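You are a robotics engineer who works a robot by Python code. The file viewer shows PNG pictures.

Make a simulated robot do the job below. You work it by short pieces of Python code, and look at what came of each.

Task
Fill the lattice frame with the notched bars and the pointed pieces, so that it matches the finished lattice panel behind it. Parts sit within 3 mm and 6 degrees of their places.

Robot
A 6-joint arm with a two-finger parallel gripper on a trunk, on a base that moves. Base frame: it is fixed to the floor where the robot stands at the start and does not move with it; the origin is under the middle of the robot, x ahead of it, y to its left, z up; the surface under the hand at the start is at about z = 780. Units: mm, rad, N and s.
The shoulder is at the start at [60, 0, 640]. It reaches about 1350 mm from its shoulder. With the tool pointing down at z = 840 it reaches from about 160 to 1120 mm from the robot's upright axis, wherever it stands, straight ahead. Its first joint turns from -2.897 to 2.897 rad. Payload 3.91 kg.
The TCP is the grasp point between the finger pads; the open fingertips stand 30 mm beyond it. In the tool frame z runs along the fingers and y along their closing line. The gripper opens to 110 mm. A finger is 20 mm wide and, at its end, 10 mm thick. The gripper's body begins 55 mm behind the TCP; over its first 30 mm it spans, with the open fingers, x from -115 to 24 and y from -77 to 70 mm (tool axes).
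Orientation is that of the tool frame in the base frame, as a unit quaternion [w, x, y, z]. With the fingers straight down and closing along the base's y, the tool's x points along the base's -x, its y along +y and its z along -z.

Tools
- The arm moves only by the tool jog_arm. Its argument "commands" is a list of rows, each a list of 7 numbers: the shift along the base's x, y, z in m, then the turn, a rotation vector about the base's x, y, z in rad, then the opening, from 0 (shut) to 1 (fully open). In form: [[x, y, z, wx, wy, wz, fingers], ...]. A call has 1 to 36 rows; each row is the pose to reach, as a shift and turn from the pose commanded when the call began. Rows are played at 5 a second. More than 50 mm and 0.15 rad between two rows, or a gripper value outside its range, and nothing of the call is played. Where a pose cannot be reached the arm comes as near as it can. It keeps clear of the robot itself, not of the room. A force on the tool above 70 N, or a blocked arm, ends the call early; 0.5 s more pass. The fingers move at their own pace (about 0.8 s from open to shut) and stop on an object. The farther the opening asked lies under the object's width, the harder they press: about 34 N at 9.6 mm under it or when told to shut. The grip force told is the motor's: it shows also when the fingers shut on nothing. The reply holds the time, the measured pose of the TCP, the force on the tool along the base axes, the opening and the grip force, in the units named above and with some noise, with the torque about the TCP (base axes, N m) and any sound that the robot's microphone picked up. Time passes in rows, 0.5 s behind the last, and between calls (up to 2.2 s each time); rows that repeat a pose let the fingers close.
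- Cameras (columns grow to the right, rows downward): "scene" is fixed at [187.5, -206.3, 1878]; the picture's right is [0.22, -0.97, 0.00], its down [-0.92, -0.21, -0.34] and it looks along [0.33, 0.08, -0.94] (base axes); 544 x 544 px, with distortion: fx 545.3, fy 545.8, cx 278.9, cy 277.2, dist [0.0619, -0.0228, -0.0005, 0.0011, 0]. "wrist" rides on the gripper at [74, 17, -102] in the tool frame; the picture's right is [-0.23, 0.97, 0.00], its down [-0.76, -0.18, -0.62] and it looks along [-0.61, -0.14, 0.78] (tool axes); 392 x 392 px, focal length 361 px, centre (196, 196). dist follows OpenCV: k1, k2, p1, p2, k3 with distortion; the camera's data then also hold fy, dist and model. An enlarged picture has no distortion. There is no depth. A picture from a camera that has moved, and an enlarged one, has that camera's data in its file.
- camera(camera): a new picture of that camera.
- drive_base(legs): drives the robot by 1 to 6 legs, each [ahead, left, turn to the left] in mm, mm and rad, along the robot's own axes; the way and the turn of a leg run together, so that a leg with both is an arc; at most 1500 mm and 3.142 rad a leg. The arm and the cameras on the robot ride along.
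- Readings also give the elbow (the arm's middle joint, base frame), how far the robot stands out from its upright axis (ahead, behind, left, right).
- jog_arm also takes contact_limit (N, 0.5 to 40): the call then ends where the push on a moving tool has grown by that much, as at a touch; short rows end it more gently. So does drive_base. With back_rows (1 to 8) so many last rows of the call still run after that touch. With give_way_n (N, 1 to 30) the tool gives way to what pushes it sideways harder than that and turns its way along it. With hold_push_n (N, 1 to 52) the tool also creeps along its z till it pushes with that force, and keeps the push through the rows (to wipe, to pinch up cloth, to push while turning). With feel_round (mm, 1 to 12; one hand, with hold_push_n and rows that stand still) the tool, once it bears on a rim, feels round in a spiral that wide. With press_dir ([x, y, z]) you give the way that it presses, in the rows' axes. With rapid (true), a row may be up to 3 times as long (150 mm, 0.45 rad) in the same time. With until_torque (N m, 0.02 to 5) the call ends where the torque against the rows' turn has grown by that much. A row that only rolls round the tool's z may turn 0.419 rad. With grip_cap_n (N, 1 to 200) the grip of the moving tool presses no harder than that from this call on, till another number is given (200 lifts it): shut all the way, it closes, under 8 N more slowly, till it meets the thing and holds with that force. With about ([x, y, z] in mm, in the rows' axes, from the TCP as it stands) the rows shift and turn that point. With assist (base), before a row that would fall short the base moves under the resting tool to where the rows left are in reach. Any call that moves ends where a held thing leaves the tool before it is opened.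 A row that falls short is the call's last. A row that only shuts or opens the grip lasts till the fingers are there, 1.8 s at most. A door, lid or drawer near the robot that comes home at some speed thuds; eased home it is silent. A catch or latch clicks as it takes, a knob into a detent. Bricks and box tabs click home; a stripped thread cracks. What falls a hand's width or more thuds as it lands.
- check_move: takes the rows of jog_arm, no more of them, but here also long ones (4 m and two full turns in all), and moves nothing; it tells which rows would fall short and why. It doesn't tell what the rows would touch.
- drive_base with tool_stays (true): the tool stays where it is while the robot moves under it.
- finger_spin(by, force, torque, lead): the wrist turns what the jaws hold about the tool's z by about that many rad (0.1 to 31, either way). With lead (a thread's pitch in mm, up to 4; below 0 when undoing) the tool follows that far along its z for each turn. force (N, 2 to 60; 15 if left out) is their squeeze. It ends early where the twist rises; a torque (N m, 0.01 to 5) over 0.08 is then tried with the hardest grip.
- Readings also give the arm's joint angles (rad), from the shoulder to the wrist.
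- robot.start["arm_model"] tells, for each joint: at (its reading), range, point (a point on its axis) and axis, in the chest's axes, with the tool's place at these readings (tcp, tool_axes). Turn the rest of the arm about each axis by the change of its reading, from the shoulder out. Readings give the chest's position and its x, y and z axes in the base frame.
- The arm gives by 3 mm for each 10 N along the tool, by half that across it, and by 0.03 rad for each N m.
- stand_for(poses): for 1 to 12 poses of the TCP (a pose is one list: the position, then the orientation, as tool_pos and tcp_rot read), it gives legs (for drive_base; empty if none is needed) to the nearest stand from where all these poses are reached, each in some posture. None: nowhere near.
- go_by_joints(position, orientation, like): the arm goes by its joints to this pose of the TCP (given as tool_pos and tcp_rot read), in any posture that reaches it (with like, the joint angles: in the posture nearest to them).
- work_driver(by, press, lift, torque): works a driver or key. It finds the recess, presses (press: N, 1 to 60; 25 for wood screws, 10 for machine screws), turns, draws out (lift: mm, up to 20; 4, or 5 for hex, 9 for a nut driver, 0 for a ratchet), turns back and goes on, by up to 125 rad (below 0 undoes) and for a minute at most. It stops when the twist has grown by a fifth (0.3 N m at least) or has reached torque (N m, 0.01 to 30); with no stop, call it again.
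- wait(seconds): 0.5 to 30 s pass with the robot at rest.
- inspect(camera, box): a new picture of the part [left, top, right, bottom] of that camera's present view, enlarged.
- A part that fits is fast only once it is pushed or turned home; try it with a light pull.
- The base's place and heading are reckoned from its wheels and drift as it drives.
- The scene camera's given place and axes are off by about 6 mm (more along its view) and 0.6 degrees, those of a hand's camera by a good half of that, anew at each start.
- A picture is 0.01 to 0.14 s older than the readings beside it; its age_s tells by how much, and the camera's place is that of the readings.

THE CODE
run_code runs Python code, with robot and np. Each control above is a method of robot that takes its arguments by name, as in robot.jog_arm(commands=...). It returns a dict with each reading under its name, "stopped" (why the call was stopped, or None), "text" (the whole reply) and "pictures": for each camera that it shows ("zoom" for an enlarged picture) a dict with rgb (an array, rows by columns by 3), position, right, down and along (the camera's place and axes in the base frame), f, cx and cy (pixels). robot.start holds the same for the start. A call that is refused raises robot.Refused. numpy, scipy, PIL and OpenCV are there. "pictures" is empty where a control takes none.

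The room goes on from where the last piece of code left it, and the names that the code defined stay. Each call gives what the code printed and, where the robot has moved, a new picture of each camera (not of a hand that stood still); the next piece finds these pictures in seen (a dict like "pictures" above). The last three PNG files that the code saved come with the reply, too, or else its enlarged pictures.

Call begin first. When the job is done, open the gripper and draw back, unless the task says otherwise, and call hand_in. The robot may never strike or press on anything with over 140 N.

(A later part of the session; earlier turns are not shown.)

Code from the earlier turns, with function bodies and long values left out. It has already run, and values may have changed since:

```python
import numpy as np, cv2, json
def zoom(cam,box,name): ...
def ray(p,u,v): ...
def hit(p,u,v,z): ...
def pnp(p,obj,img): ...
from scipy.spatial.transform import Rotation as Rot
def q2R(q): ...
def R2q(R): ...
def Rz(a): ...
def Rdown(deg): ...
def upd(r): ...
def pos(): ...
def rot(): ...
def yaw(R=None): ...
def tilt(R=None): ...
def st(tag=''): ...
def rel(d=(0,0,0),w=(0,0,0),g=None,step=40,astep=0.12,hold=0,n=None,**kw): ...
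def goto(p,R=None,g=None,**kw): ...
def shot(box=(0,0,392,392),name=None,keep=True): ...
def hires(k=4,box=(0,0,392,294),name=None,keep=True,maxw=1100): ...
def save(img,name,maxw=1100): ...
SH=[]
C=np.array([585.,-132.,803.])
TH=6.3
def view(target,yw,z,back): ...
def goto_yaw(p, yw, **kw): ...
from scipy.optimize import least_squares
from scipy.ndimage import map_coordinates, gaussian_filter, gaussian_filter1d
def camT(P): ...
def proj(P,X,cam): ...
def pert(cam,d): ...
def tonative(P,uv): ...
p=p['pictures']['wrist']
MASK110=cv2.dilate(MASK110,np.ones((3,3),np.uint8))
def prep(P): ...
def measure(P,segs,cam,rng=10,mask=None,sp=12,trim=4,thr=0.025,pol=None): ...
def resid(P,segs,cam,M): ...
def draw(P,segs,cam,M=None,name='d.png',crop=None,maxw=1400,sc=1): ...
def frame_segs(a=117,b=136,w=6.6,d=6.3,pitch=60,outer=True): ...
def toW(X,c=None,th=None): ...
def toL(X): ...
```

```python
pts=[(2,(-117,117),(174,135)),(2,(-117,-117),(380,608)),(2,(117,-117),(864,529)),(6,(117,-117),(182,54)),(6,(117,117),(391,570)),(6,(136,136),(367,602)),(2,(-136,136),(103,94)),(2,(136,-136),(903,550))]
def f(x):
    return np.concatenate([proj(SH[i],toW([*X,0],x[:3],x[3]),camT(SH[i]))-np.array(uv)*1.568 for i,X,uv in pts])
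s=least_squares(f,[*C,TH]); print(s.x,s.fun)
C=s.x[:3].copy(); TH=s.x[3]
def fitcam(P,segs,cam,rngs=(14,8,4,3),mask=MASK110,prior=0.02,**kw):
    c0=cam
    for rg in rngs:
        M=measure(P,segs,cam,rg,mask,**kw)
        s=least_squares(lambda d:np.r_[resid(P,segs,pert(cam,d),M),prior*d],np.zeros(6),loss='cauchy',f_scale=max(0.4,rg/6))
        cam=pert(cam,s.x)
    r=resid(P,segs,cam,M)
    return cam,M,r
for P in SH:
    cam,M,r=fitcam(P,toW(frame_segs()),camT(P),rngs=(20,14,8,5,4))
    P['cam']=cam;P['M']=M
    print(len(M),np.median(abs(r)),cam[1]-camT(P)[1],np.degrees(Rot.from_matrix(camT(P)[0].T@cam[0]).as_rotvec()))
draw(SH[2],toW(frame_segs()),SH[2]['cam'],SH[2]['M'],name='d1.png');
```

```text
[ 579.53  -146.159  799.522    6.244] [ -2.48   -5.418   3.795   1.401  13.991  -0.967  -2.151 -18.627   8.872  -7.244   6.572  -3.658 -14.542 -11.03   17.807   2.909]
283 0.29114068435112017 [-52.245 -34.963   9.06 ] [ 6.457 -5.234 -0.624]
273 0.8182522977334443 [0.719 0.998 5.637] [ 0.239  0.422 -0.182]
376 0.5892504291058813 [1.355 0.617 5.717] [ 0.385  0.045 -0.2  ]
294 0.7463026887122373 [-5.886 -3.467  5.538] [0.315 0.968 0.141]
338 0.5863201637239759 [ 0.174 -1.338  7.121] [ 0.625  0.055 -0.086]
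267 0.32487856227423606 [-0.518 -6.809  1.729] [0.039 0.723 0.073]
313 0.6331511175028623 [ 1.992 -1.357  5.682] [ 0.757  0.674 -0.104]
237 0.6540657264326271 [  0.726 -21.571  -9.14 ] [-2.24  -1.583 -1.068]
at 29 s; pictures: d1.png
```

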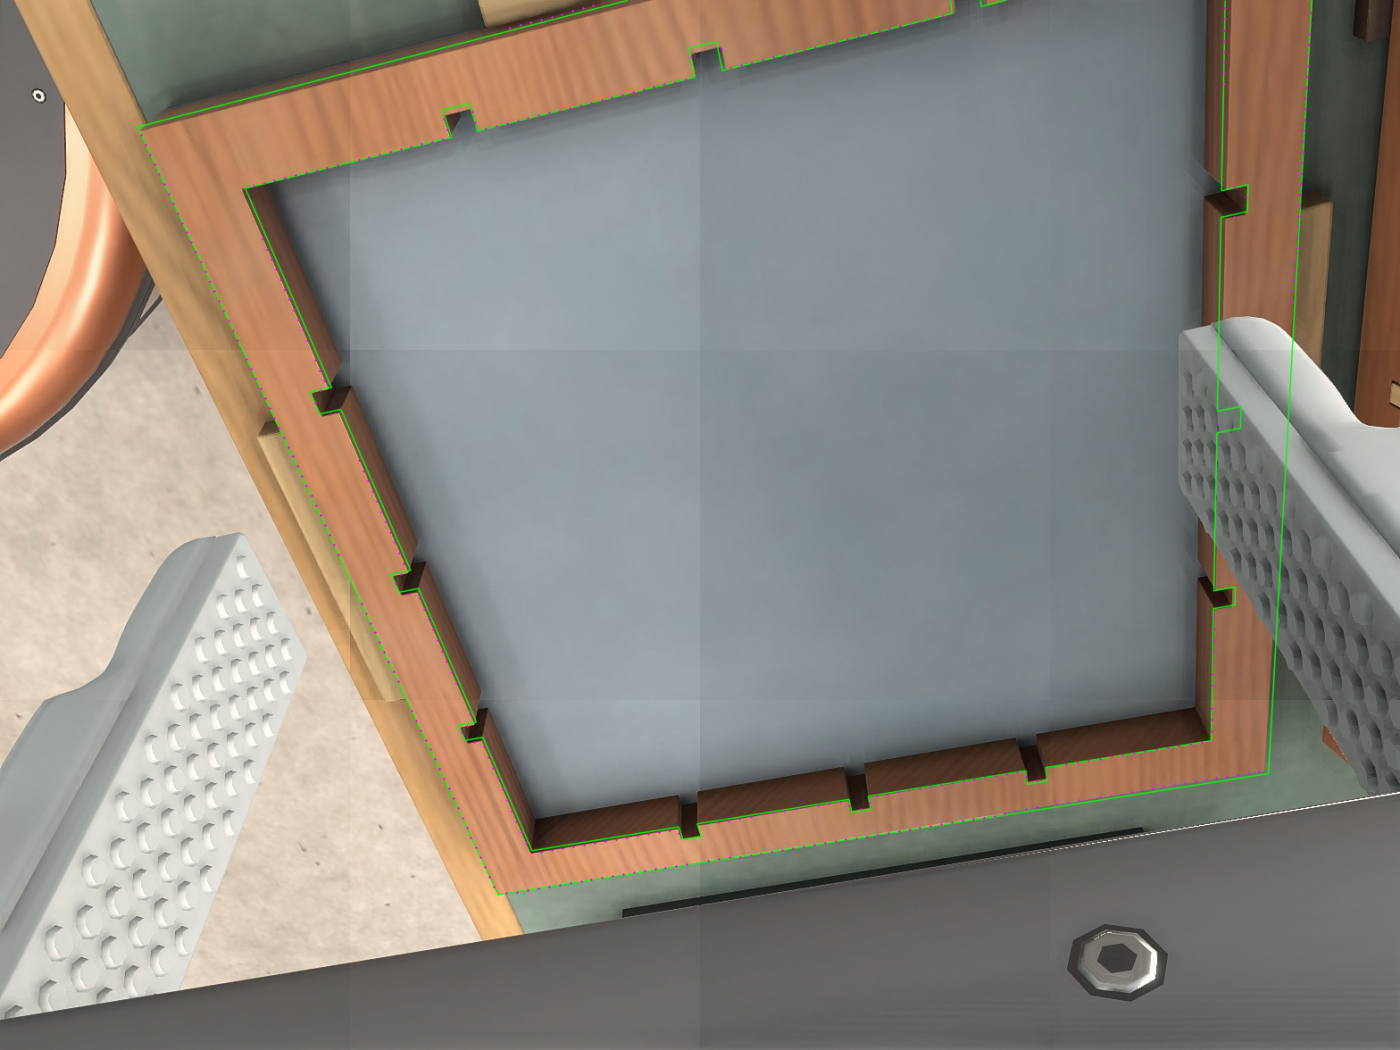

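```python
def frame_all(g,camL=None):
    a,b,w,d,h=g
    s=frame_segs(a,b,w,d)
    e=[-a,-60-w/2,-60+w/2,-w/2,w/2,60-w/2,60+w/2,a]
    bt=np.array([[(a,e[2*i]+4,-h),(a,e[2*i+1]-4,-h)] for i in range(4)],float)
    ex=[]
    for k in range(4):
        B=bt@Rz(k*np.pi/2).T
        if camL is not None and (Rz(k*np.pi/2).T@camL)[0]>a-40: B=B*0+np.array([0,0,5000.])
        ex.append(B)
    return np.concatenate([s]+ex)
G=np.array([117,136,6.6,6.0,15.]); HE=np.zeros(6)
def joint(ids,rg,sig=(1.5,1.5,1.5,.5,.5,.5),init=False):
    global G,HE,C,TH
    for i in ids:
        P=SH[i]
        if init or 'd' not in P: P['d']=np.zeros(6)
        P['cl']=toL(camT(P)[1])
        P['M']=measure(P,toW(frame_all(G,P['cl'])),pert(pert(camT(P),HE),P['d']),rg,MASK110)
    def f(x):
        g=x[:5];he=x[5:11];c=x[11:14];th=x[14];o=[he*np.array([.1,.1,.1,.2,.2,.2])]
        for j,i in enumerate(ids):
            P=SH[i];d=x[15+6*j:21+6*j]
            r=resid(P,toW(frame_all(g,P['cl']),c,th),pert(pert(camT(P),he),d),P['M']); sc=max(.4,rg/6)
            o+=[np.sign(r)*sc*np.sqrt(np.log1p((r/sc)**2)),d/np.array(sig)]
        return np.concatenate(o)
    s=least_squares(f,np.r_[G,HE,C,TH,np.concatenate([SH[i]['d'] for i in ids])],max_nfev=15)
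    x=s.x;G=x[:5];HE=x[5:11];C=x[11:14];TH=x[14]
    for j,i in enumerate(ids):
        P=SH[i];P['d']=x[15+6*j:21+6*j];P['cam']=pert(pert(camT(P),HE),P['d'])
        P['res']=resid(P,toW(frame_all(G,P['cl'])),P['cam'],P['M'])
    print('G',G,'HE',HE,'C',C,TH,[round(np.median(abs(SH[i]['res'])),2) for i in ids])
C[2]-=5
for P in SH: P.pop('d',None)
for rg in (16,10,6): joint([2,4,6],rg)
for rg in (14,10,7,5,4): joint(range(8),rg)
for P in SH: print(P['d'],len(P['M']),np.mean(abs(P['res'])<.7))
draw(SH[7],toW(frame_all(G,SH[7]['cl'])),SH[7]['cam'],SH[7]['M'],name='d1.png');
```

```text
G [117.165 134.951   7.045   5.038  17.62 ] HE [-1.59  -1.87  -2.058  0.415  1.214  1.212] C [ 579.944 -144.878  797.065] 5.83367001036217 [np.float64(0.19), np.float64(0.23), np.float64(0.28)]
G [117.114 134.819   7.086   4.997  17.712] HE [-1.585 -2.31  -2.283  0.204  1.245  1.331] C [ 579.793 -144.547  797.363] 5.791984707152018 [np.float64(0.13), np.float64(0.09), np.float64(0.12)]
G [117.104 134.802   7.085   4.997  17.69 ] HE [-1.625 -2.35  -2.319  0.163  1.264  1.351] C [ 579.775 -144.537  797.429] 5.788006597781971 [np.float64(0.1), np.float64(0.09), np.float64(0.09)]
G [117.154 134.996   7.088   5.003  17.685] HE [-1.231 -2.144 -2.59   0.194  1.042  1.569] C [ 579.812 -144.174  797.505] 5.670474082442631 [np.float64(0.33), np.float64(0.32), np.float64(0.24), np.float64(0.42), np.float64(0.28), np.float64(0.22), np.float64(0.26), np.float64(0.14)]
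G [117.141 134.96    7.09    5.01   17.642] HE [-1.363 -2.23  -2.538  0.141  1.135  1.479] C [ 579.763 -144.217  797.474] 5.705699476295132 [np.float64(0.24), np.float64(0.2), np.float64(0.19), np.float64(0.28), np.float64(0.21), np.float64(0.2), np.float64(0.18), np.float64(0.12)]
G [117.136 134.938   7.091   5.007  17.628] HE [-1.509 -2.25  -2.498  0.124  1.24   1.37 ] C [ 579.779 -144.257  797.461] 5.747767928498965 [np.float64(0.16), np.float64(0.2), np.float64(0.16), np.float64(0.22), np.float64(0.15), np.float64(0.1), np.float64(0.12), np.float64(0.08)]
G [117.133 134.921   7.092   5.007  17.628] HE [-1.487 -2.256 -2.501  0.115  1.235  1.361] C [ 579.781 -144.284  797.476] 5.748024302538378 [np.float64(0.16), np.float64(0.19), np.float64(0.13), np.float64(0.17), np.float64(0.13), np.float64(0.11), np.float64(0.1), np.float64(0.08)]
G [117.132 134.912   7.091   5.006  17.631] HE [-1.49  -2.229 -2.525  0.116  1.245  1.335] C [ 579.772 -144.289  797.514] 5.7552742802501555 [np.float64(0.16), np.float64(0.2), np.float64(0.12), np.float64(0.13), np.float64(0.12), np.float64(0.11), np.float64(0.09), np.float64(0.08)]
[ 0.279 -0.07   0.111  0.181  0.206 -0.041] 439 0.9111617312072893
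[ 0.099  0.548  0.104 -0.069 -0.029  0.03 ] 374 0.8877005347593583
[-0.05  -0.7   -0.421  0.117 -0.062  0.216] 555 0.9243243243243243
[-0.124  0.517 -0.267 -0.113  0.187 -0.09 ] 390 0.8974358974358975
[-0.218  0.776 -0.446 -0.076 -0.2    0.121] 510 0.9176470588235294
[ 0.208 -0.731  0.536 -0.068 -0.184  0.032] 385 0.9324675324675324
[ 0.34  -0.257  0.635  0.098  0.109  0.004] 445 0.9303370786516854
[-0.568 -0.133 -0.31  -0.069 -0.014 -0.258] 362 0.9806629834254144
at 29 s; pictures: d1.png
```

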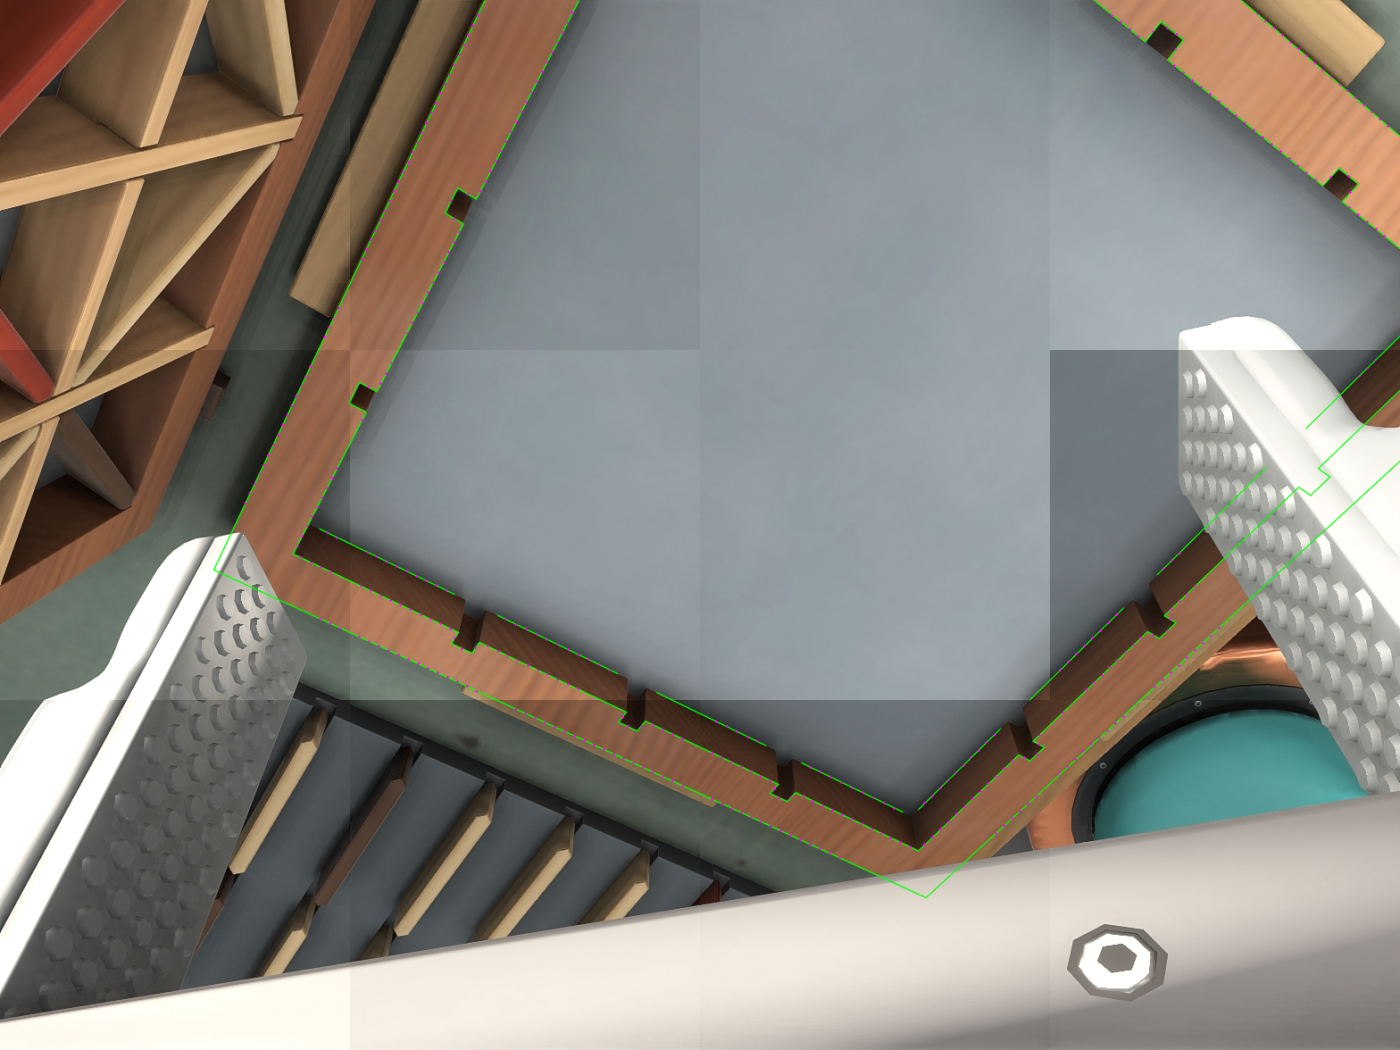

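```python
for P in SH:
    cam,M,r=fitcam(P,toW(frame_all(G,P['cl'])),P['cam'],rngs=(4,),prior=0.001)
    c0=pert(camT(P),HE)
    print(P['tR'].T@(cam[1]-P['tp']), 'vs reported cam',cam[1]-c0[1], np.degrees(Rot.from_matrix(cam[0]@c0[0].T).as_rotvec()))
Rm=np.mean([P['tR'].T@camT(P)[0] for P in SH],0); U,_,V=np.linalg.svd(Rm); Rm=U@V; print(Rm)
tm=np.mean([P['tR'].T@(camT(P)[1]-P['tp']) for P in SH],0); print(tm)
for P in SH:
    R,t=camT(P); Rt=R@Rm.T; print(P['tp'], t-Rt@np.array([74,17.5,-102])-P['tp'], P['q'])
```

```text
[  77.155   17.056 -101.738] vs reported cam [-0.045 -0.263 -0.124] [-0.044 -0.051  0.047]
[  77.344   17.091 -100.805] vs reported cam [-0.333 -0.39   0.271] [-0.01   0.015 -0.013]
[  75.668   17.446 -102.839] vs reported cam [ 0.046  0.811 -0.107] [ 0.03  -0.029 -0.06 ]
[  77.636   16.446 -102.146] vs reported cam [ 0.037 -0.275  0.529] [-0.009 -0.042  0.054]
[  77.358   16.618 -103.215] vs reported cam [ 0.302 -0.262  0.829] [-0.027 -0.018 -0.063]
[  77.77    17.142 -103.938] vs reported cam [-0.366  0.029 -0.888] [-0.016 -0.042 -0.042]
[  77.562   17.635 -103.489] vs reported cam [-0.307  0.234 -0.657] [-0.025  0.029  0.019]
[  76.966   16.917 -102.185] vs reported cam [0.647 0.104 0.134] [ 0.05  -0.024  0.056]
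[[-0.228 -0.762 -0.607]
 [ 0.974 -0.177 -0.143]
 [ 0.001 -0.623  0.782]]
[  73.6     17.741 -101.959]
[ 658.3 -122.9 1019.7] [-0.434  0.225 -0.626] [0.201, 0.019, 0.0, 1.644, -0.002, 1.475, 2.761]
[ 641.6  -49.5 1019.2] [ 0.265  0.079 -1.986] [0.084, -0.024, 0.0, 1.695, 0.0, 1.471, 2.166]
[ 563.4  -32.9 1018.4] [ 0.937 -2.625  0.336] [0.066, -0.154, 0.0, 1.824, 0.002, 1.475, 1.395]
[ 501.3  -78.5 1020.1] [-0.371  0.149 -1.068] [0.175, -0.253, 0.0, 1.908, 0.002, 1.484, 0.496]
[ 486.5 -153.9 1018.4] [-0.05   0.512 -0.219] [0.346, -0.243, 0.0, 1.899, 0.0, 1.487, -0.452]
[ 530.6 -215.2 1017.9] [ 0.11  -0.228  2.196] [0.429, -0.134, 0.0, 1.803, 0.002, 1.477, -1.326]
[ 605.9 -229.5 1019.4] [-0.445 -0.213  1.636] [0.398, -0.016, 0.0, 1.681, 0.0, 1.466, -2.075]
[ 669.7 -186.8 1019.2] [-1.265  0.015 -0.597] [0.298, 0.065, 0.0, 1.593, 0.003, 1.485, -2.768]
at 29 s; pictures: none, as the robot has not moved
```

```python
def glob(ids,free_f=False,show=True):
    def mk(x,P):
        Q=dict(P); Q['f']=P['f']*(1+x[16]/1000*free_f)
        return resid(Q,toW(frame_all(x[:5],P['cl'])*(1+x[15]/1000)@Rot.from_rotvec([x[17]/1000,x[18]/1000,0]).as_matrix().T,x[11:14],x[14]),pert(camT(P),x[5:11]),P['M'])
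    def f(x): return np.concatenate([mk(x,SH[i]) for i in ids]+[x[5:11]*.05,x[15:]*.05])
    s=least_squares(f,np.r_[G,HE,C,TH,0,0,0,0],loss='cauchy',f_scale=.7)
    print(s.x); print([round(float(np.median(abs(mk(s.x,SH[i])))),2) for i in ids])
    return s.x
x=glob(range(8)); x=glob(range(8),True)
```

```text
[ 117.179  134.927    7.015    5.035   17.709    2.054   11.035  -24.886    0.166   -1.377    3.902  579.432 -144.193  817.156    4.73    18.55     0.       3.975
   -1.39 ]
[0.34, 1.1, 3.46, 0.64, 1.68, 0.42, 0.73, 2.83]
[ 117.179  134.931    6.867    5.043   17.702    2.077    9.596  -25.726    0.056   -1.472    4.132  579.381 -144.217  814.872    4.647   21.385    4.584    4.161
   -1.685]
[0.39, 0.92, 3.54, 0.48, 1.53, 0.49, 0.63, 2.87]
at 29 s; pictures: none, as the robot has not moved
```

```python
NB=len(SH)
BC=np.array([607,-410,800.])
for yw,back in ((TH+90,70),(TH,90),(TH-90,70)):
    p,R=view(BC,yw,1000,back); goto_yaw(p,yw,hold=3); st(); hires(4,name='b%d.png'%(len(SH)-NB))
```

```text
t 31.4 p [ 623.9 -478.2 1000.2] yaw 95.84 tilt [0.324 0.017] F [-0.1, 0.0, -0.2] T [-0.03, -0.01, 0.0] w 110.0 gf 0.1 stop None
 t 34.9 p [ 518.5 -427.3 1000. ] yaw 5.62 tilt [-0.017  0.343] F [0.2, -0.1, -0.2] T [-0.03, -0.02, 0.01] w 110.0 gf 0.0 stop None
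 t 38.4 p [ 590.8 -343.4 1000.2] yaw -84.00 tilt [-0.264  0.392] F [-0.6, -0.6, 0.0] T [0.01, -0.03, 0.0] w 110.0 gf 0.2 stop None
at 38 s; pictures: scene, wrist, b0.png, b1.png, b2.png
```

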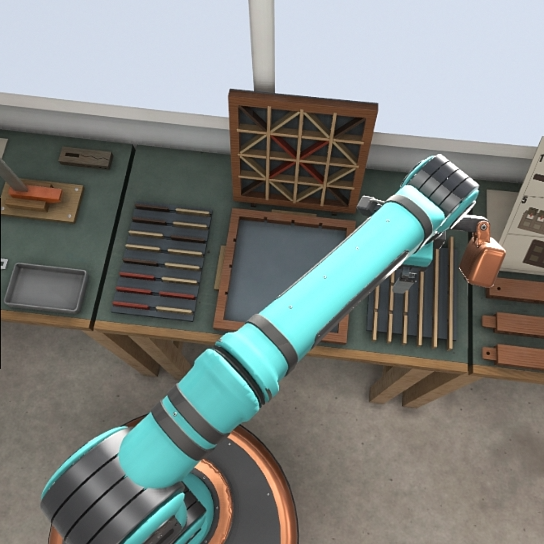

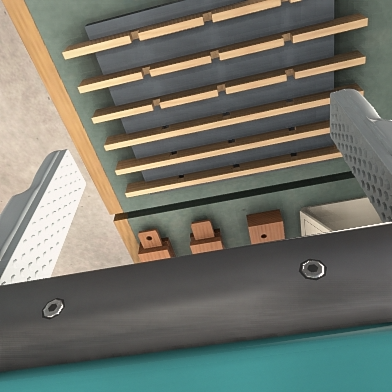

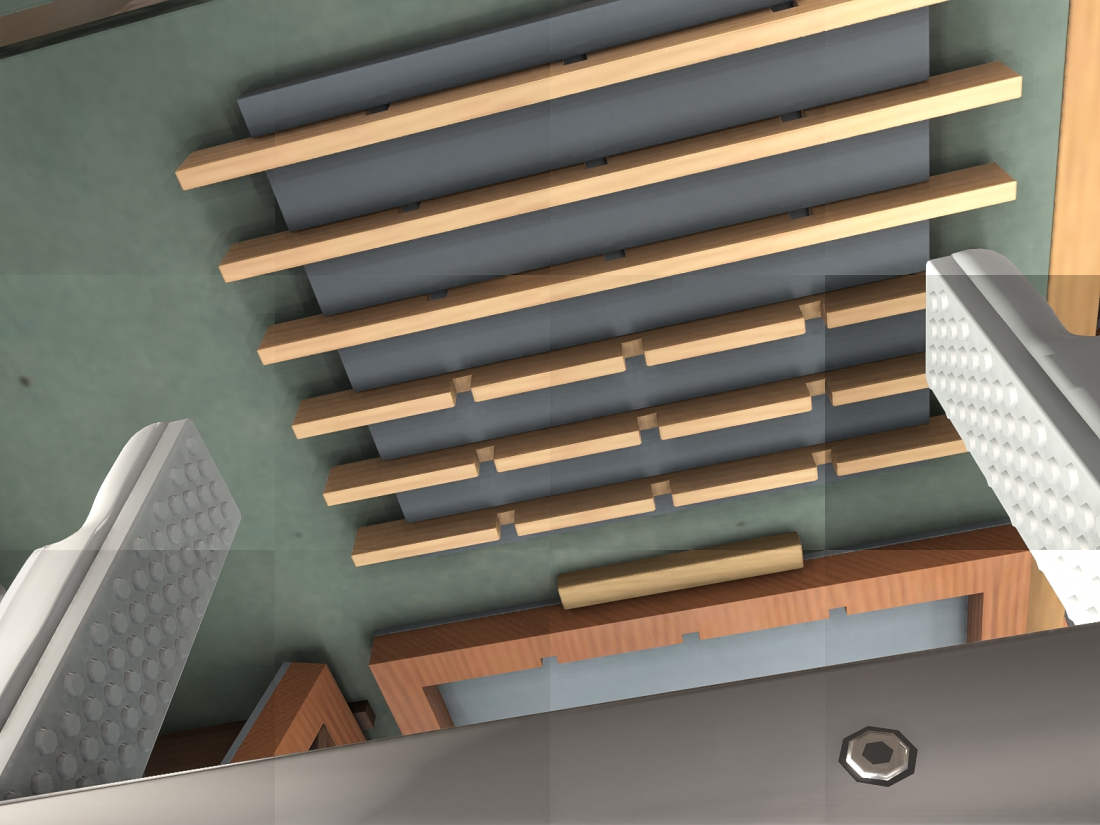

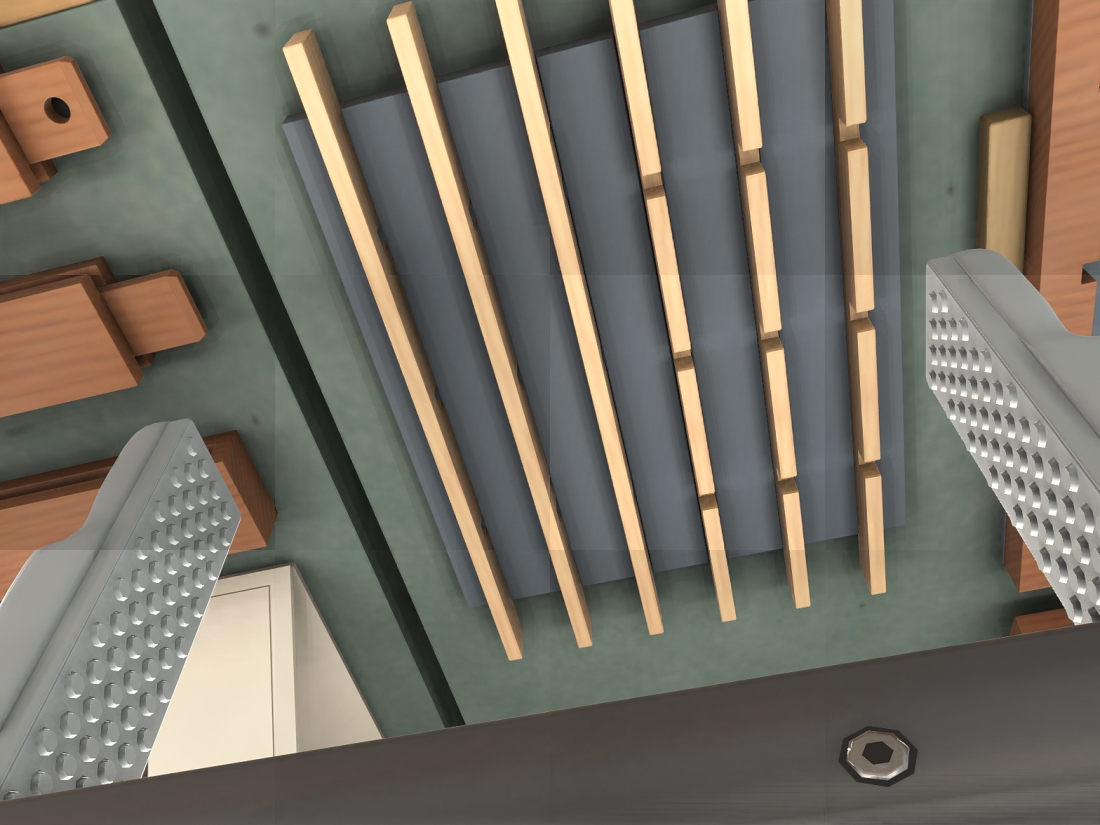

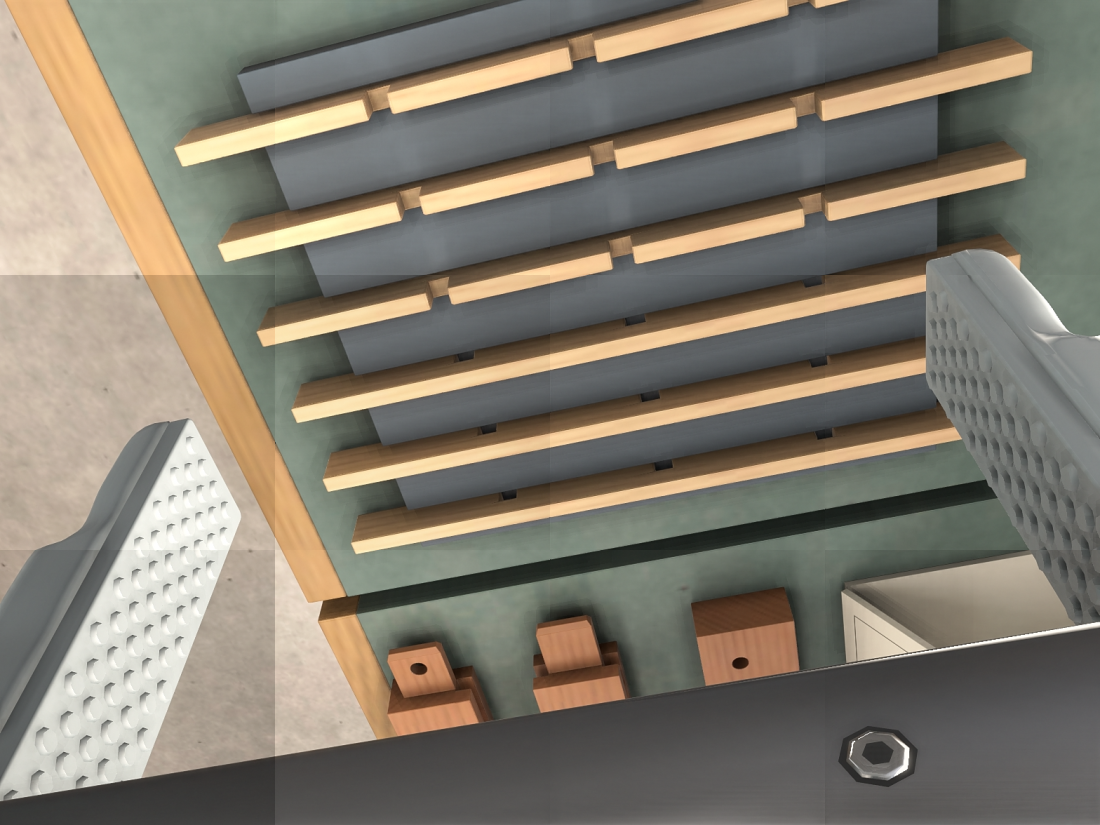

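```python
def ccam(P): return pert(camT(P),HE)
def rayc(P,u,v,cam=None):
    R,t=ccam(P) if cam is None else cam
    d=R@np.array([(u-P['cx'])/P['f'],(v-P['cy'])/P['f'],1]); return t,d/np.linalg.norm(d)
def hitc(P,u,v,z,cam=None):
    o,d=rayc(P,u,v,cam); return o+d*(z-o[2])/d[2]
def tri(obs):
    A=np.zeros((3,3));b=np.zeros(3)
    for o,d in obs:
        Mx=np.eye(3)-np.outer(d,d);A+=Mx;b+=Mx@o
    X=np.linalg.solve(A,b); return X,[round(float(np.linalg.norm(np.cross(X-o,d))),2) for o,d in obs]
k=1568/1100
B0,B1,B2=SH[NB:NB+3]
# far end of bars 3 and 4 ; near ends of 4,5
for o in ([(B0,(295,432)),(B1,(729,620)),(B2,(1025,169))],[(B0,(326,499)),(B1,(802,607)),(B2,(1032,62))],[(B0,(1016,190)),(B2,(295,416))],[(B0,(1021,87)),(B1,(397,15)),(B2,(326,485))],[(B0,(238,101)),(B1,(471,607))],[(B0,(372,664)),(B1,(1020,591))]):
    X,e=tri([rayc(P,u*k,v*k) for P,(u,v) in o]); print(X,toL(X),e)
save(B2['rgb'][0:400,450:1250],'c.png')
```

```text
[ 726.9   -380.284  797.18 ] [ 122.721 -249.56    -0.334] [0.61, 0.54, 0.5]
[ 723.989 -350.572  797.115] [ 122.805 -219.705   -0.399] [0.78, 0.39, 0.55]
[ 488.341 -435.421  796.712] [-120.164 -280.496   -0.802] [0.5, 0.5]
[ 491.33  -464.653  796.513] [-120.122 -309.88    -1.001] [0.54, 0.82, 0.75]
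[ 716.354 -486.001  782.899] [ 101.627 -353.687  -14.615] [0.71, 0.71]
[ 727.077 -264.363  797.538] [ 134.522 -134.24     0.024] [0.92, 0.92]
at 38 s; pictures: c.png
```

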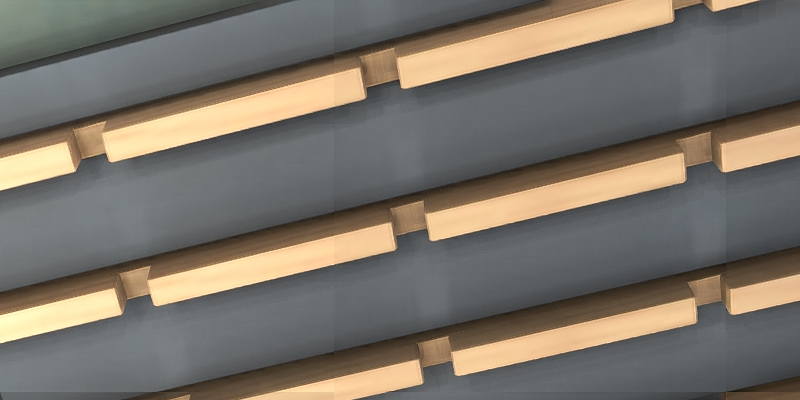

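```python
def bar_segs(L=243,t=6,nw=7,up=True):
    h=L/2
    if up: e=[-h,-60-nw/2,-60+nw/2,-nw/2,nw/2,60-nw/2,60+nw/2,h]
    else: e=[-h,h]
    s=[]
    for i in range(len(e)//2):
        a,b=e[2*i],e[2*i+1]
        s+=[[(a,-t/2,0),(b,-t/2,0)],[(b,-t/2,0),(b,t/2,0)],[(b,t/2,0),(a,t/2,0)],[(a,t/2,0),(a,-t/2,0)]]
    return np.array(s,float)
def place(s,x,y,z,deg): return s@Rz(np.radians(deg)).T+np.array([x,y,z])
def bars_model(x):
    L,t,nw,z=x[:4]
    return np.concatenate([toW(place(bar_segs(L,t,nw,i<3),x[4+3*i],x[5+3*i],z,x[6+3*i])) for i in range(6)])
xb=np.r_[243,6,7,-.4,np.ravel([(1.3,-190-30*i,0) for i in range(6)])]
Bs=[B0,B1,B2]; ds=np.zeros(18)
for rg in (8,6,4,3):
    Ms=[measure(P,bars_model(xb),pert(ccam(P),ds[6*j:6*j+6]),rg,MASK110,trim=3) for j,P in enumerate(Bs)]
    def f(x):
        m=bars_model(x[:22]); sc=max(.4,rg/6)
        r=np.concatenate([resid(P,m,pert(ccam(P),x[22+6*j:28+6*j]),Ms[j]) for j,P in enumerate(Bs)])
        return np.r_[np.sign(r)*sc*np.sqrt(np.log1p((r/sc)**2)),x[22:]/np.tile([.7,.7,.7,.2,.2,.2],3)]
    s=least_squares(f,np.r_[xb,ds],max_nfev=20); xb=s.x[:22]; ds=s.x[22:]
print(xb[:4]);print(xb[4:].reshape(6,3));print(ds.reshape(3,6),np.median(abs(s.fun)))
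draw(B2,bars_model(xb),pert(ccam(B2),ds[12:]),Ms[2],name='d1.png',crop=(200,0,1000,500),sc=1.5)
NP=len(SH)
PC=toW([0,285,0])
goto_yaw([560,-130,1030],TH-90)
for yw,back in ((TH-90,70),(TH,100),(TH+90,70)):
    p,R=view(PC,yw,1010,back); goto_yaw(p,yw,hold=3); st(); hires(4,name='b%d.png'%(len(SH)-NP) if yw>0 else None)
```

```text
[243.131   5.709   7.259  -0.188]
[[   1.158 -189.702    0.092]
 [   1.206 -219.711    0.093]
 [   1.243 -249.724    0.09 ]
 [   1.339 -279.757    0.113]
 [   1.424 -309.756    0.11 ]
 [   1.461 -339.752    0.106]]
[[-0.288  0.34   0.186 -0.066 -0.055  0.149]
 [-0.449 -0.131  0.318 -0.025 -0.077 -0.195]
 [-0.379  0.122 -0.252  0.058 -0.077 -0.025]] 0.07689772880934707
 t 43.3 p [ 533.6  209.3 1006.7] yaw -84.00 tilt [ 0.247 -0.068] F [-0.3, 0.9, -0.2] T [0.0, -0.03, 0.05] w 110.0 gf 0.2 stop None
 t 46.8 p [ 454.7  117.3 1011.8] yaw 5.50 tilt [-0.234  0.103] F [0.1, -0.1, -0.3] T [0.02, 0.0, 0.0] w 110.0 gf 0.2 stop None
 t 50.3 p [ 567.5   71.  1010.7] yaw 95.68 tilt [-0.008  0.162] F [0.4, 0.0, 0.1] T [-0.02, 0.0, 0.01] w 110.0 gf 0.1 stop None
at 50 s; pictures: scene, wrist, d1.png, b1.png, b2.png
```

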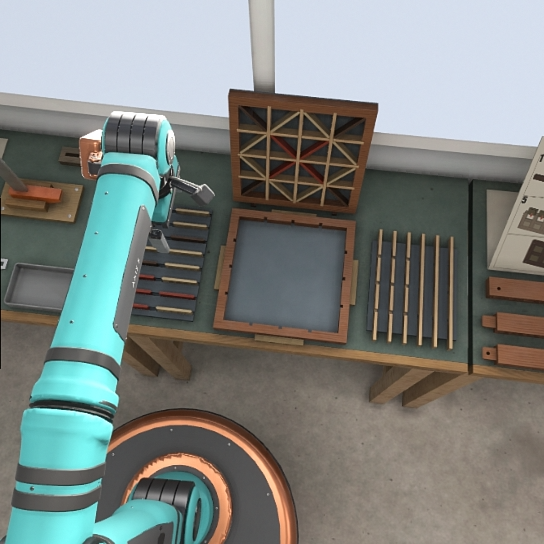

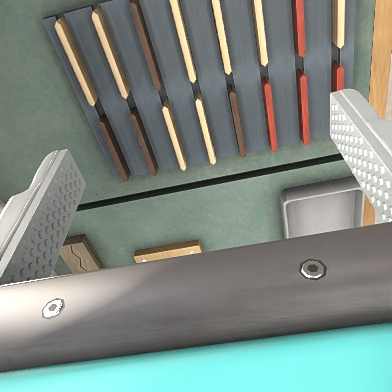

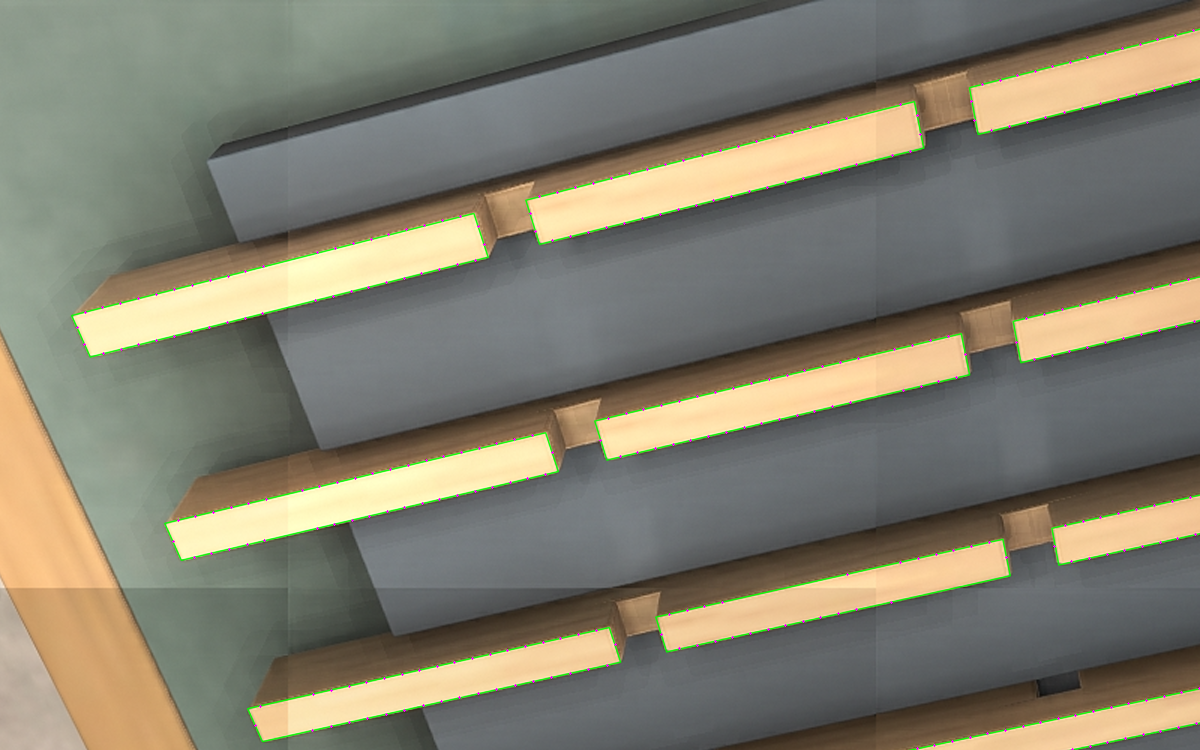

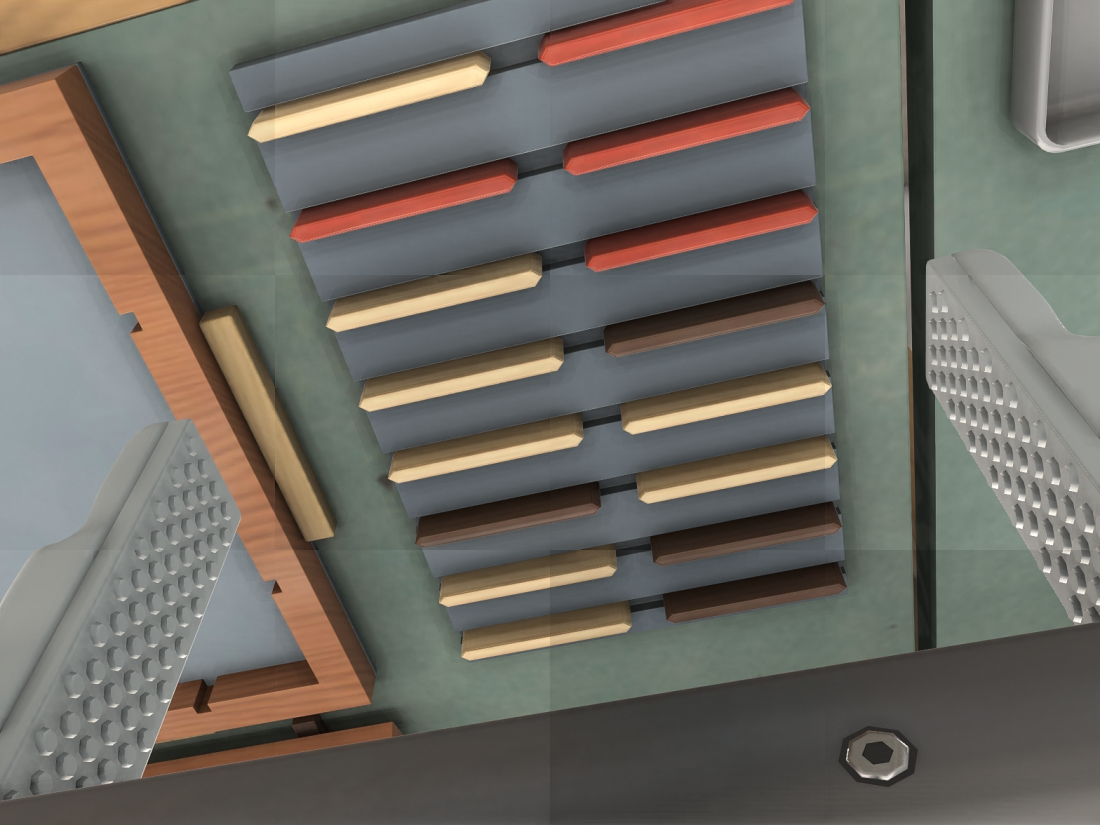

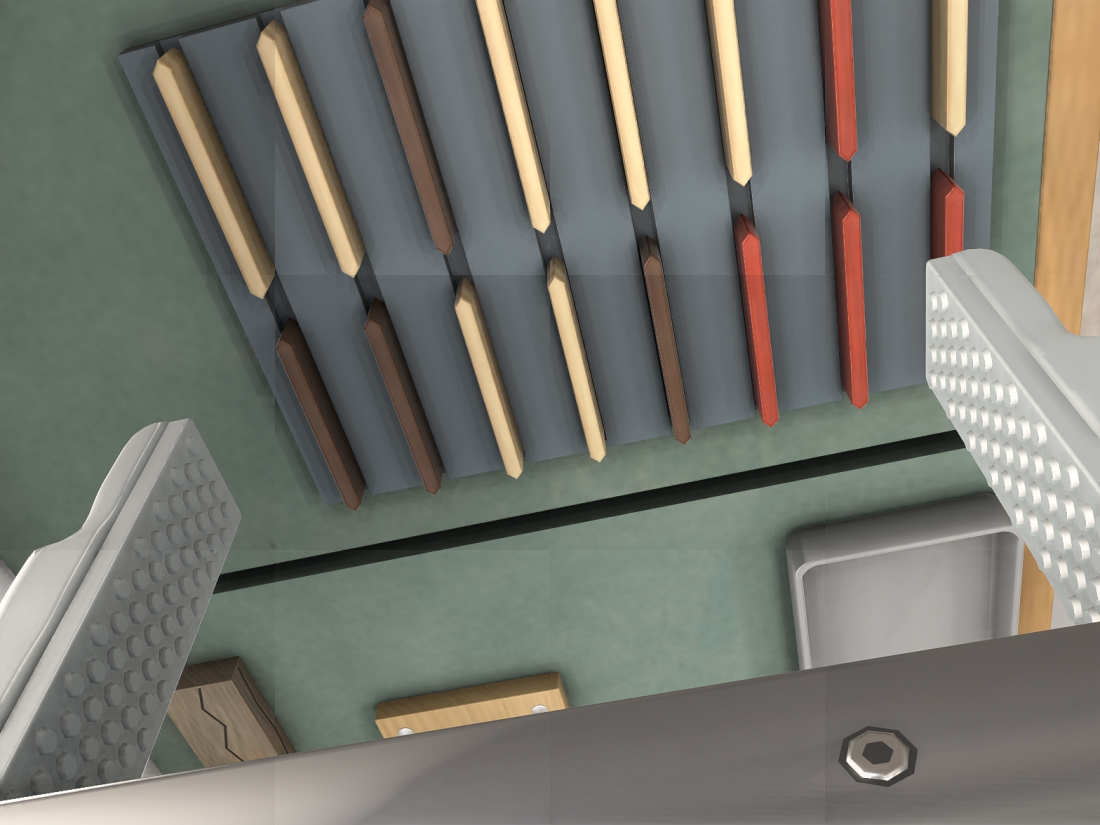

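```python
P0,P1,P2=SH[NP:NP+3]
for o in ([(P1,(632,617)),(P2,(263,298))],[(P1,(845,581)),(P2,(356,510))],[(P1,(491,68)),(P2,(955,136))],[(P1,(461,650)),(P2,(160,62))],[(P1,(809,109)),(P2,(862,408))]):
    X,e=tri([rayc(P,u*k,v*k) for P,(u,v) in o]); print(X,toL(X),e)
save(cv2.resize(P1['rgb'][30:400,330:900],None,fx=2,fy=2,interpolation=cv2.INTER_CUBIC),'c.png',1200)
Pz=hires(6,box=(130,40,260,170),name='c2.png',keep=False)
```

```text
[670.168 125.443 789.609] [116.989 259.307  -7.905] [0.97, 0.97]
[660.277 214.812 792.239] [116.11  349.217  -5.275] [1.03, 1.03]
[444.789 101.757 794.57 ] [-109.629  258.342   -2.944] [0.09, 0.09]
[676.817  49.571 791.782] [115.996 183.15   -5.732] [0.81, 0.81]
[467.935 193.41  797.048] [-77.408 347.211  -0.466] [0.04, 0.04]
at 50 s; pictures: c.png, c2.png
```

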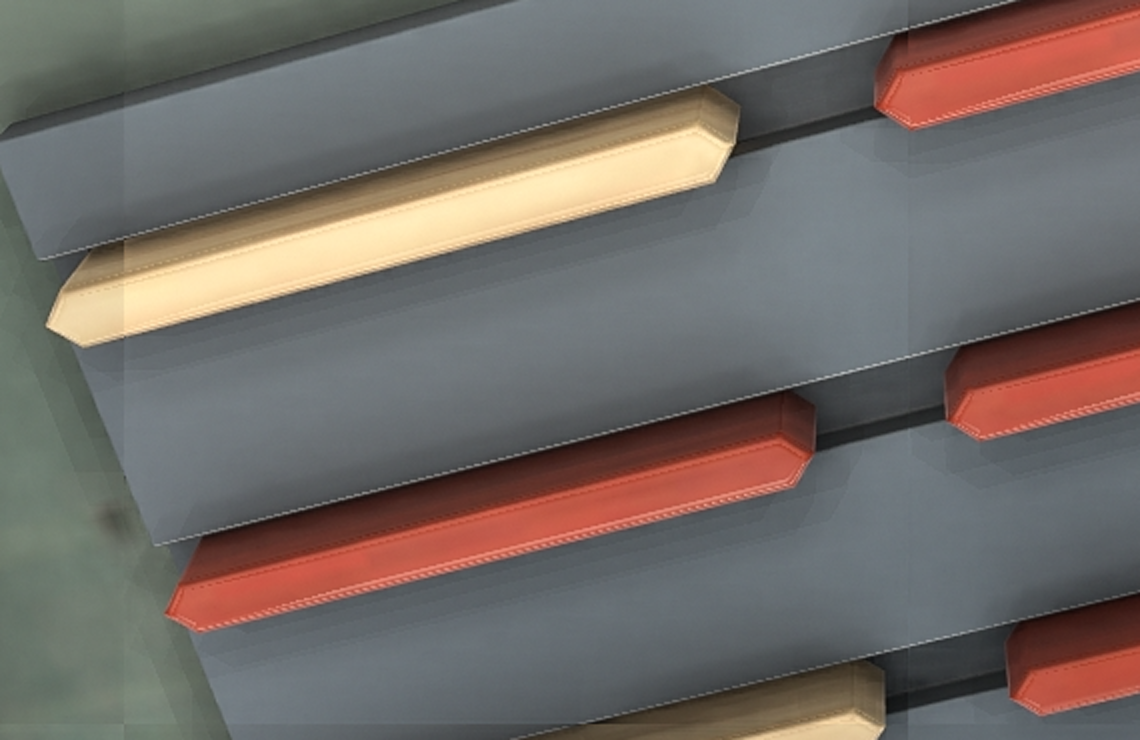

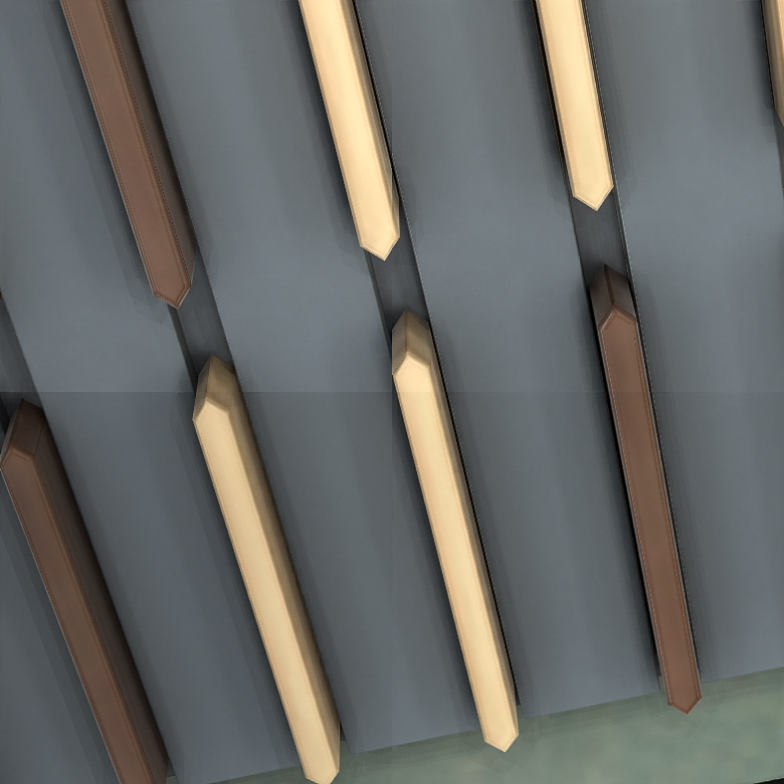

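```python
def pc_segs(L=75.5,t=6):
    h=L/2; v=[(-h,0,0),(-h+t/2,-t/2,0),(h-t/2,-t/2,0),(h,0,0),(h-t/2,t/2,0),(-h+t/2,t/2,0)]
    return np.array([[v[i],v[(i+1)%6]] for i in range(6)],float)
def pcs_model(x):
    L,t,z=x[:3]
    return np.concatenate([toW(place(pc_segs(L,t),x[3+3*i],x[4+3*i],z,x[5+3*i])) for i in range(16)])
for P,uv in ((P1,(491,68)),(P1,(249,131)),(P1,(632,617)),(P1,(461,650)),(P1,(845,581)),(P2,(263,298)),(P2,(955,136)),(P2,(356,510))):
    print(toL(hitc(P,uv[0]*k,uv[1]*k,C[2]-1)))
xp=np.r_[75.5,6,-1,np.ravel([(-110+32*i,220+90*j,90) for i in range(8) for j in range(2)])]
draw(P1,pcs_model(xp),ccam(P1),name='d1.png',crop=(300,0,1300,1000));draw(P2,pcs_model(xp),ccam(P2),name='d2.png',crop=(150,0,1450,800));
```

```text
[-110.101  258.458   -1.   ]
[-110.095  183.412   -1.   ]
[109.75  259.354  -1.   ]
[110.938 184.238  -1.   ]
[111.109 347.695  -1.   ]
[115.08  257.507  -1.   ]
[-108.943  257.678   -1.   ]
[115.252 347.406  -1.   ]
at 50 s; pictures: d1.png, d2.png
```

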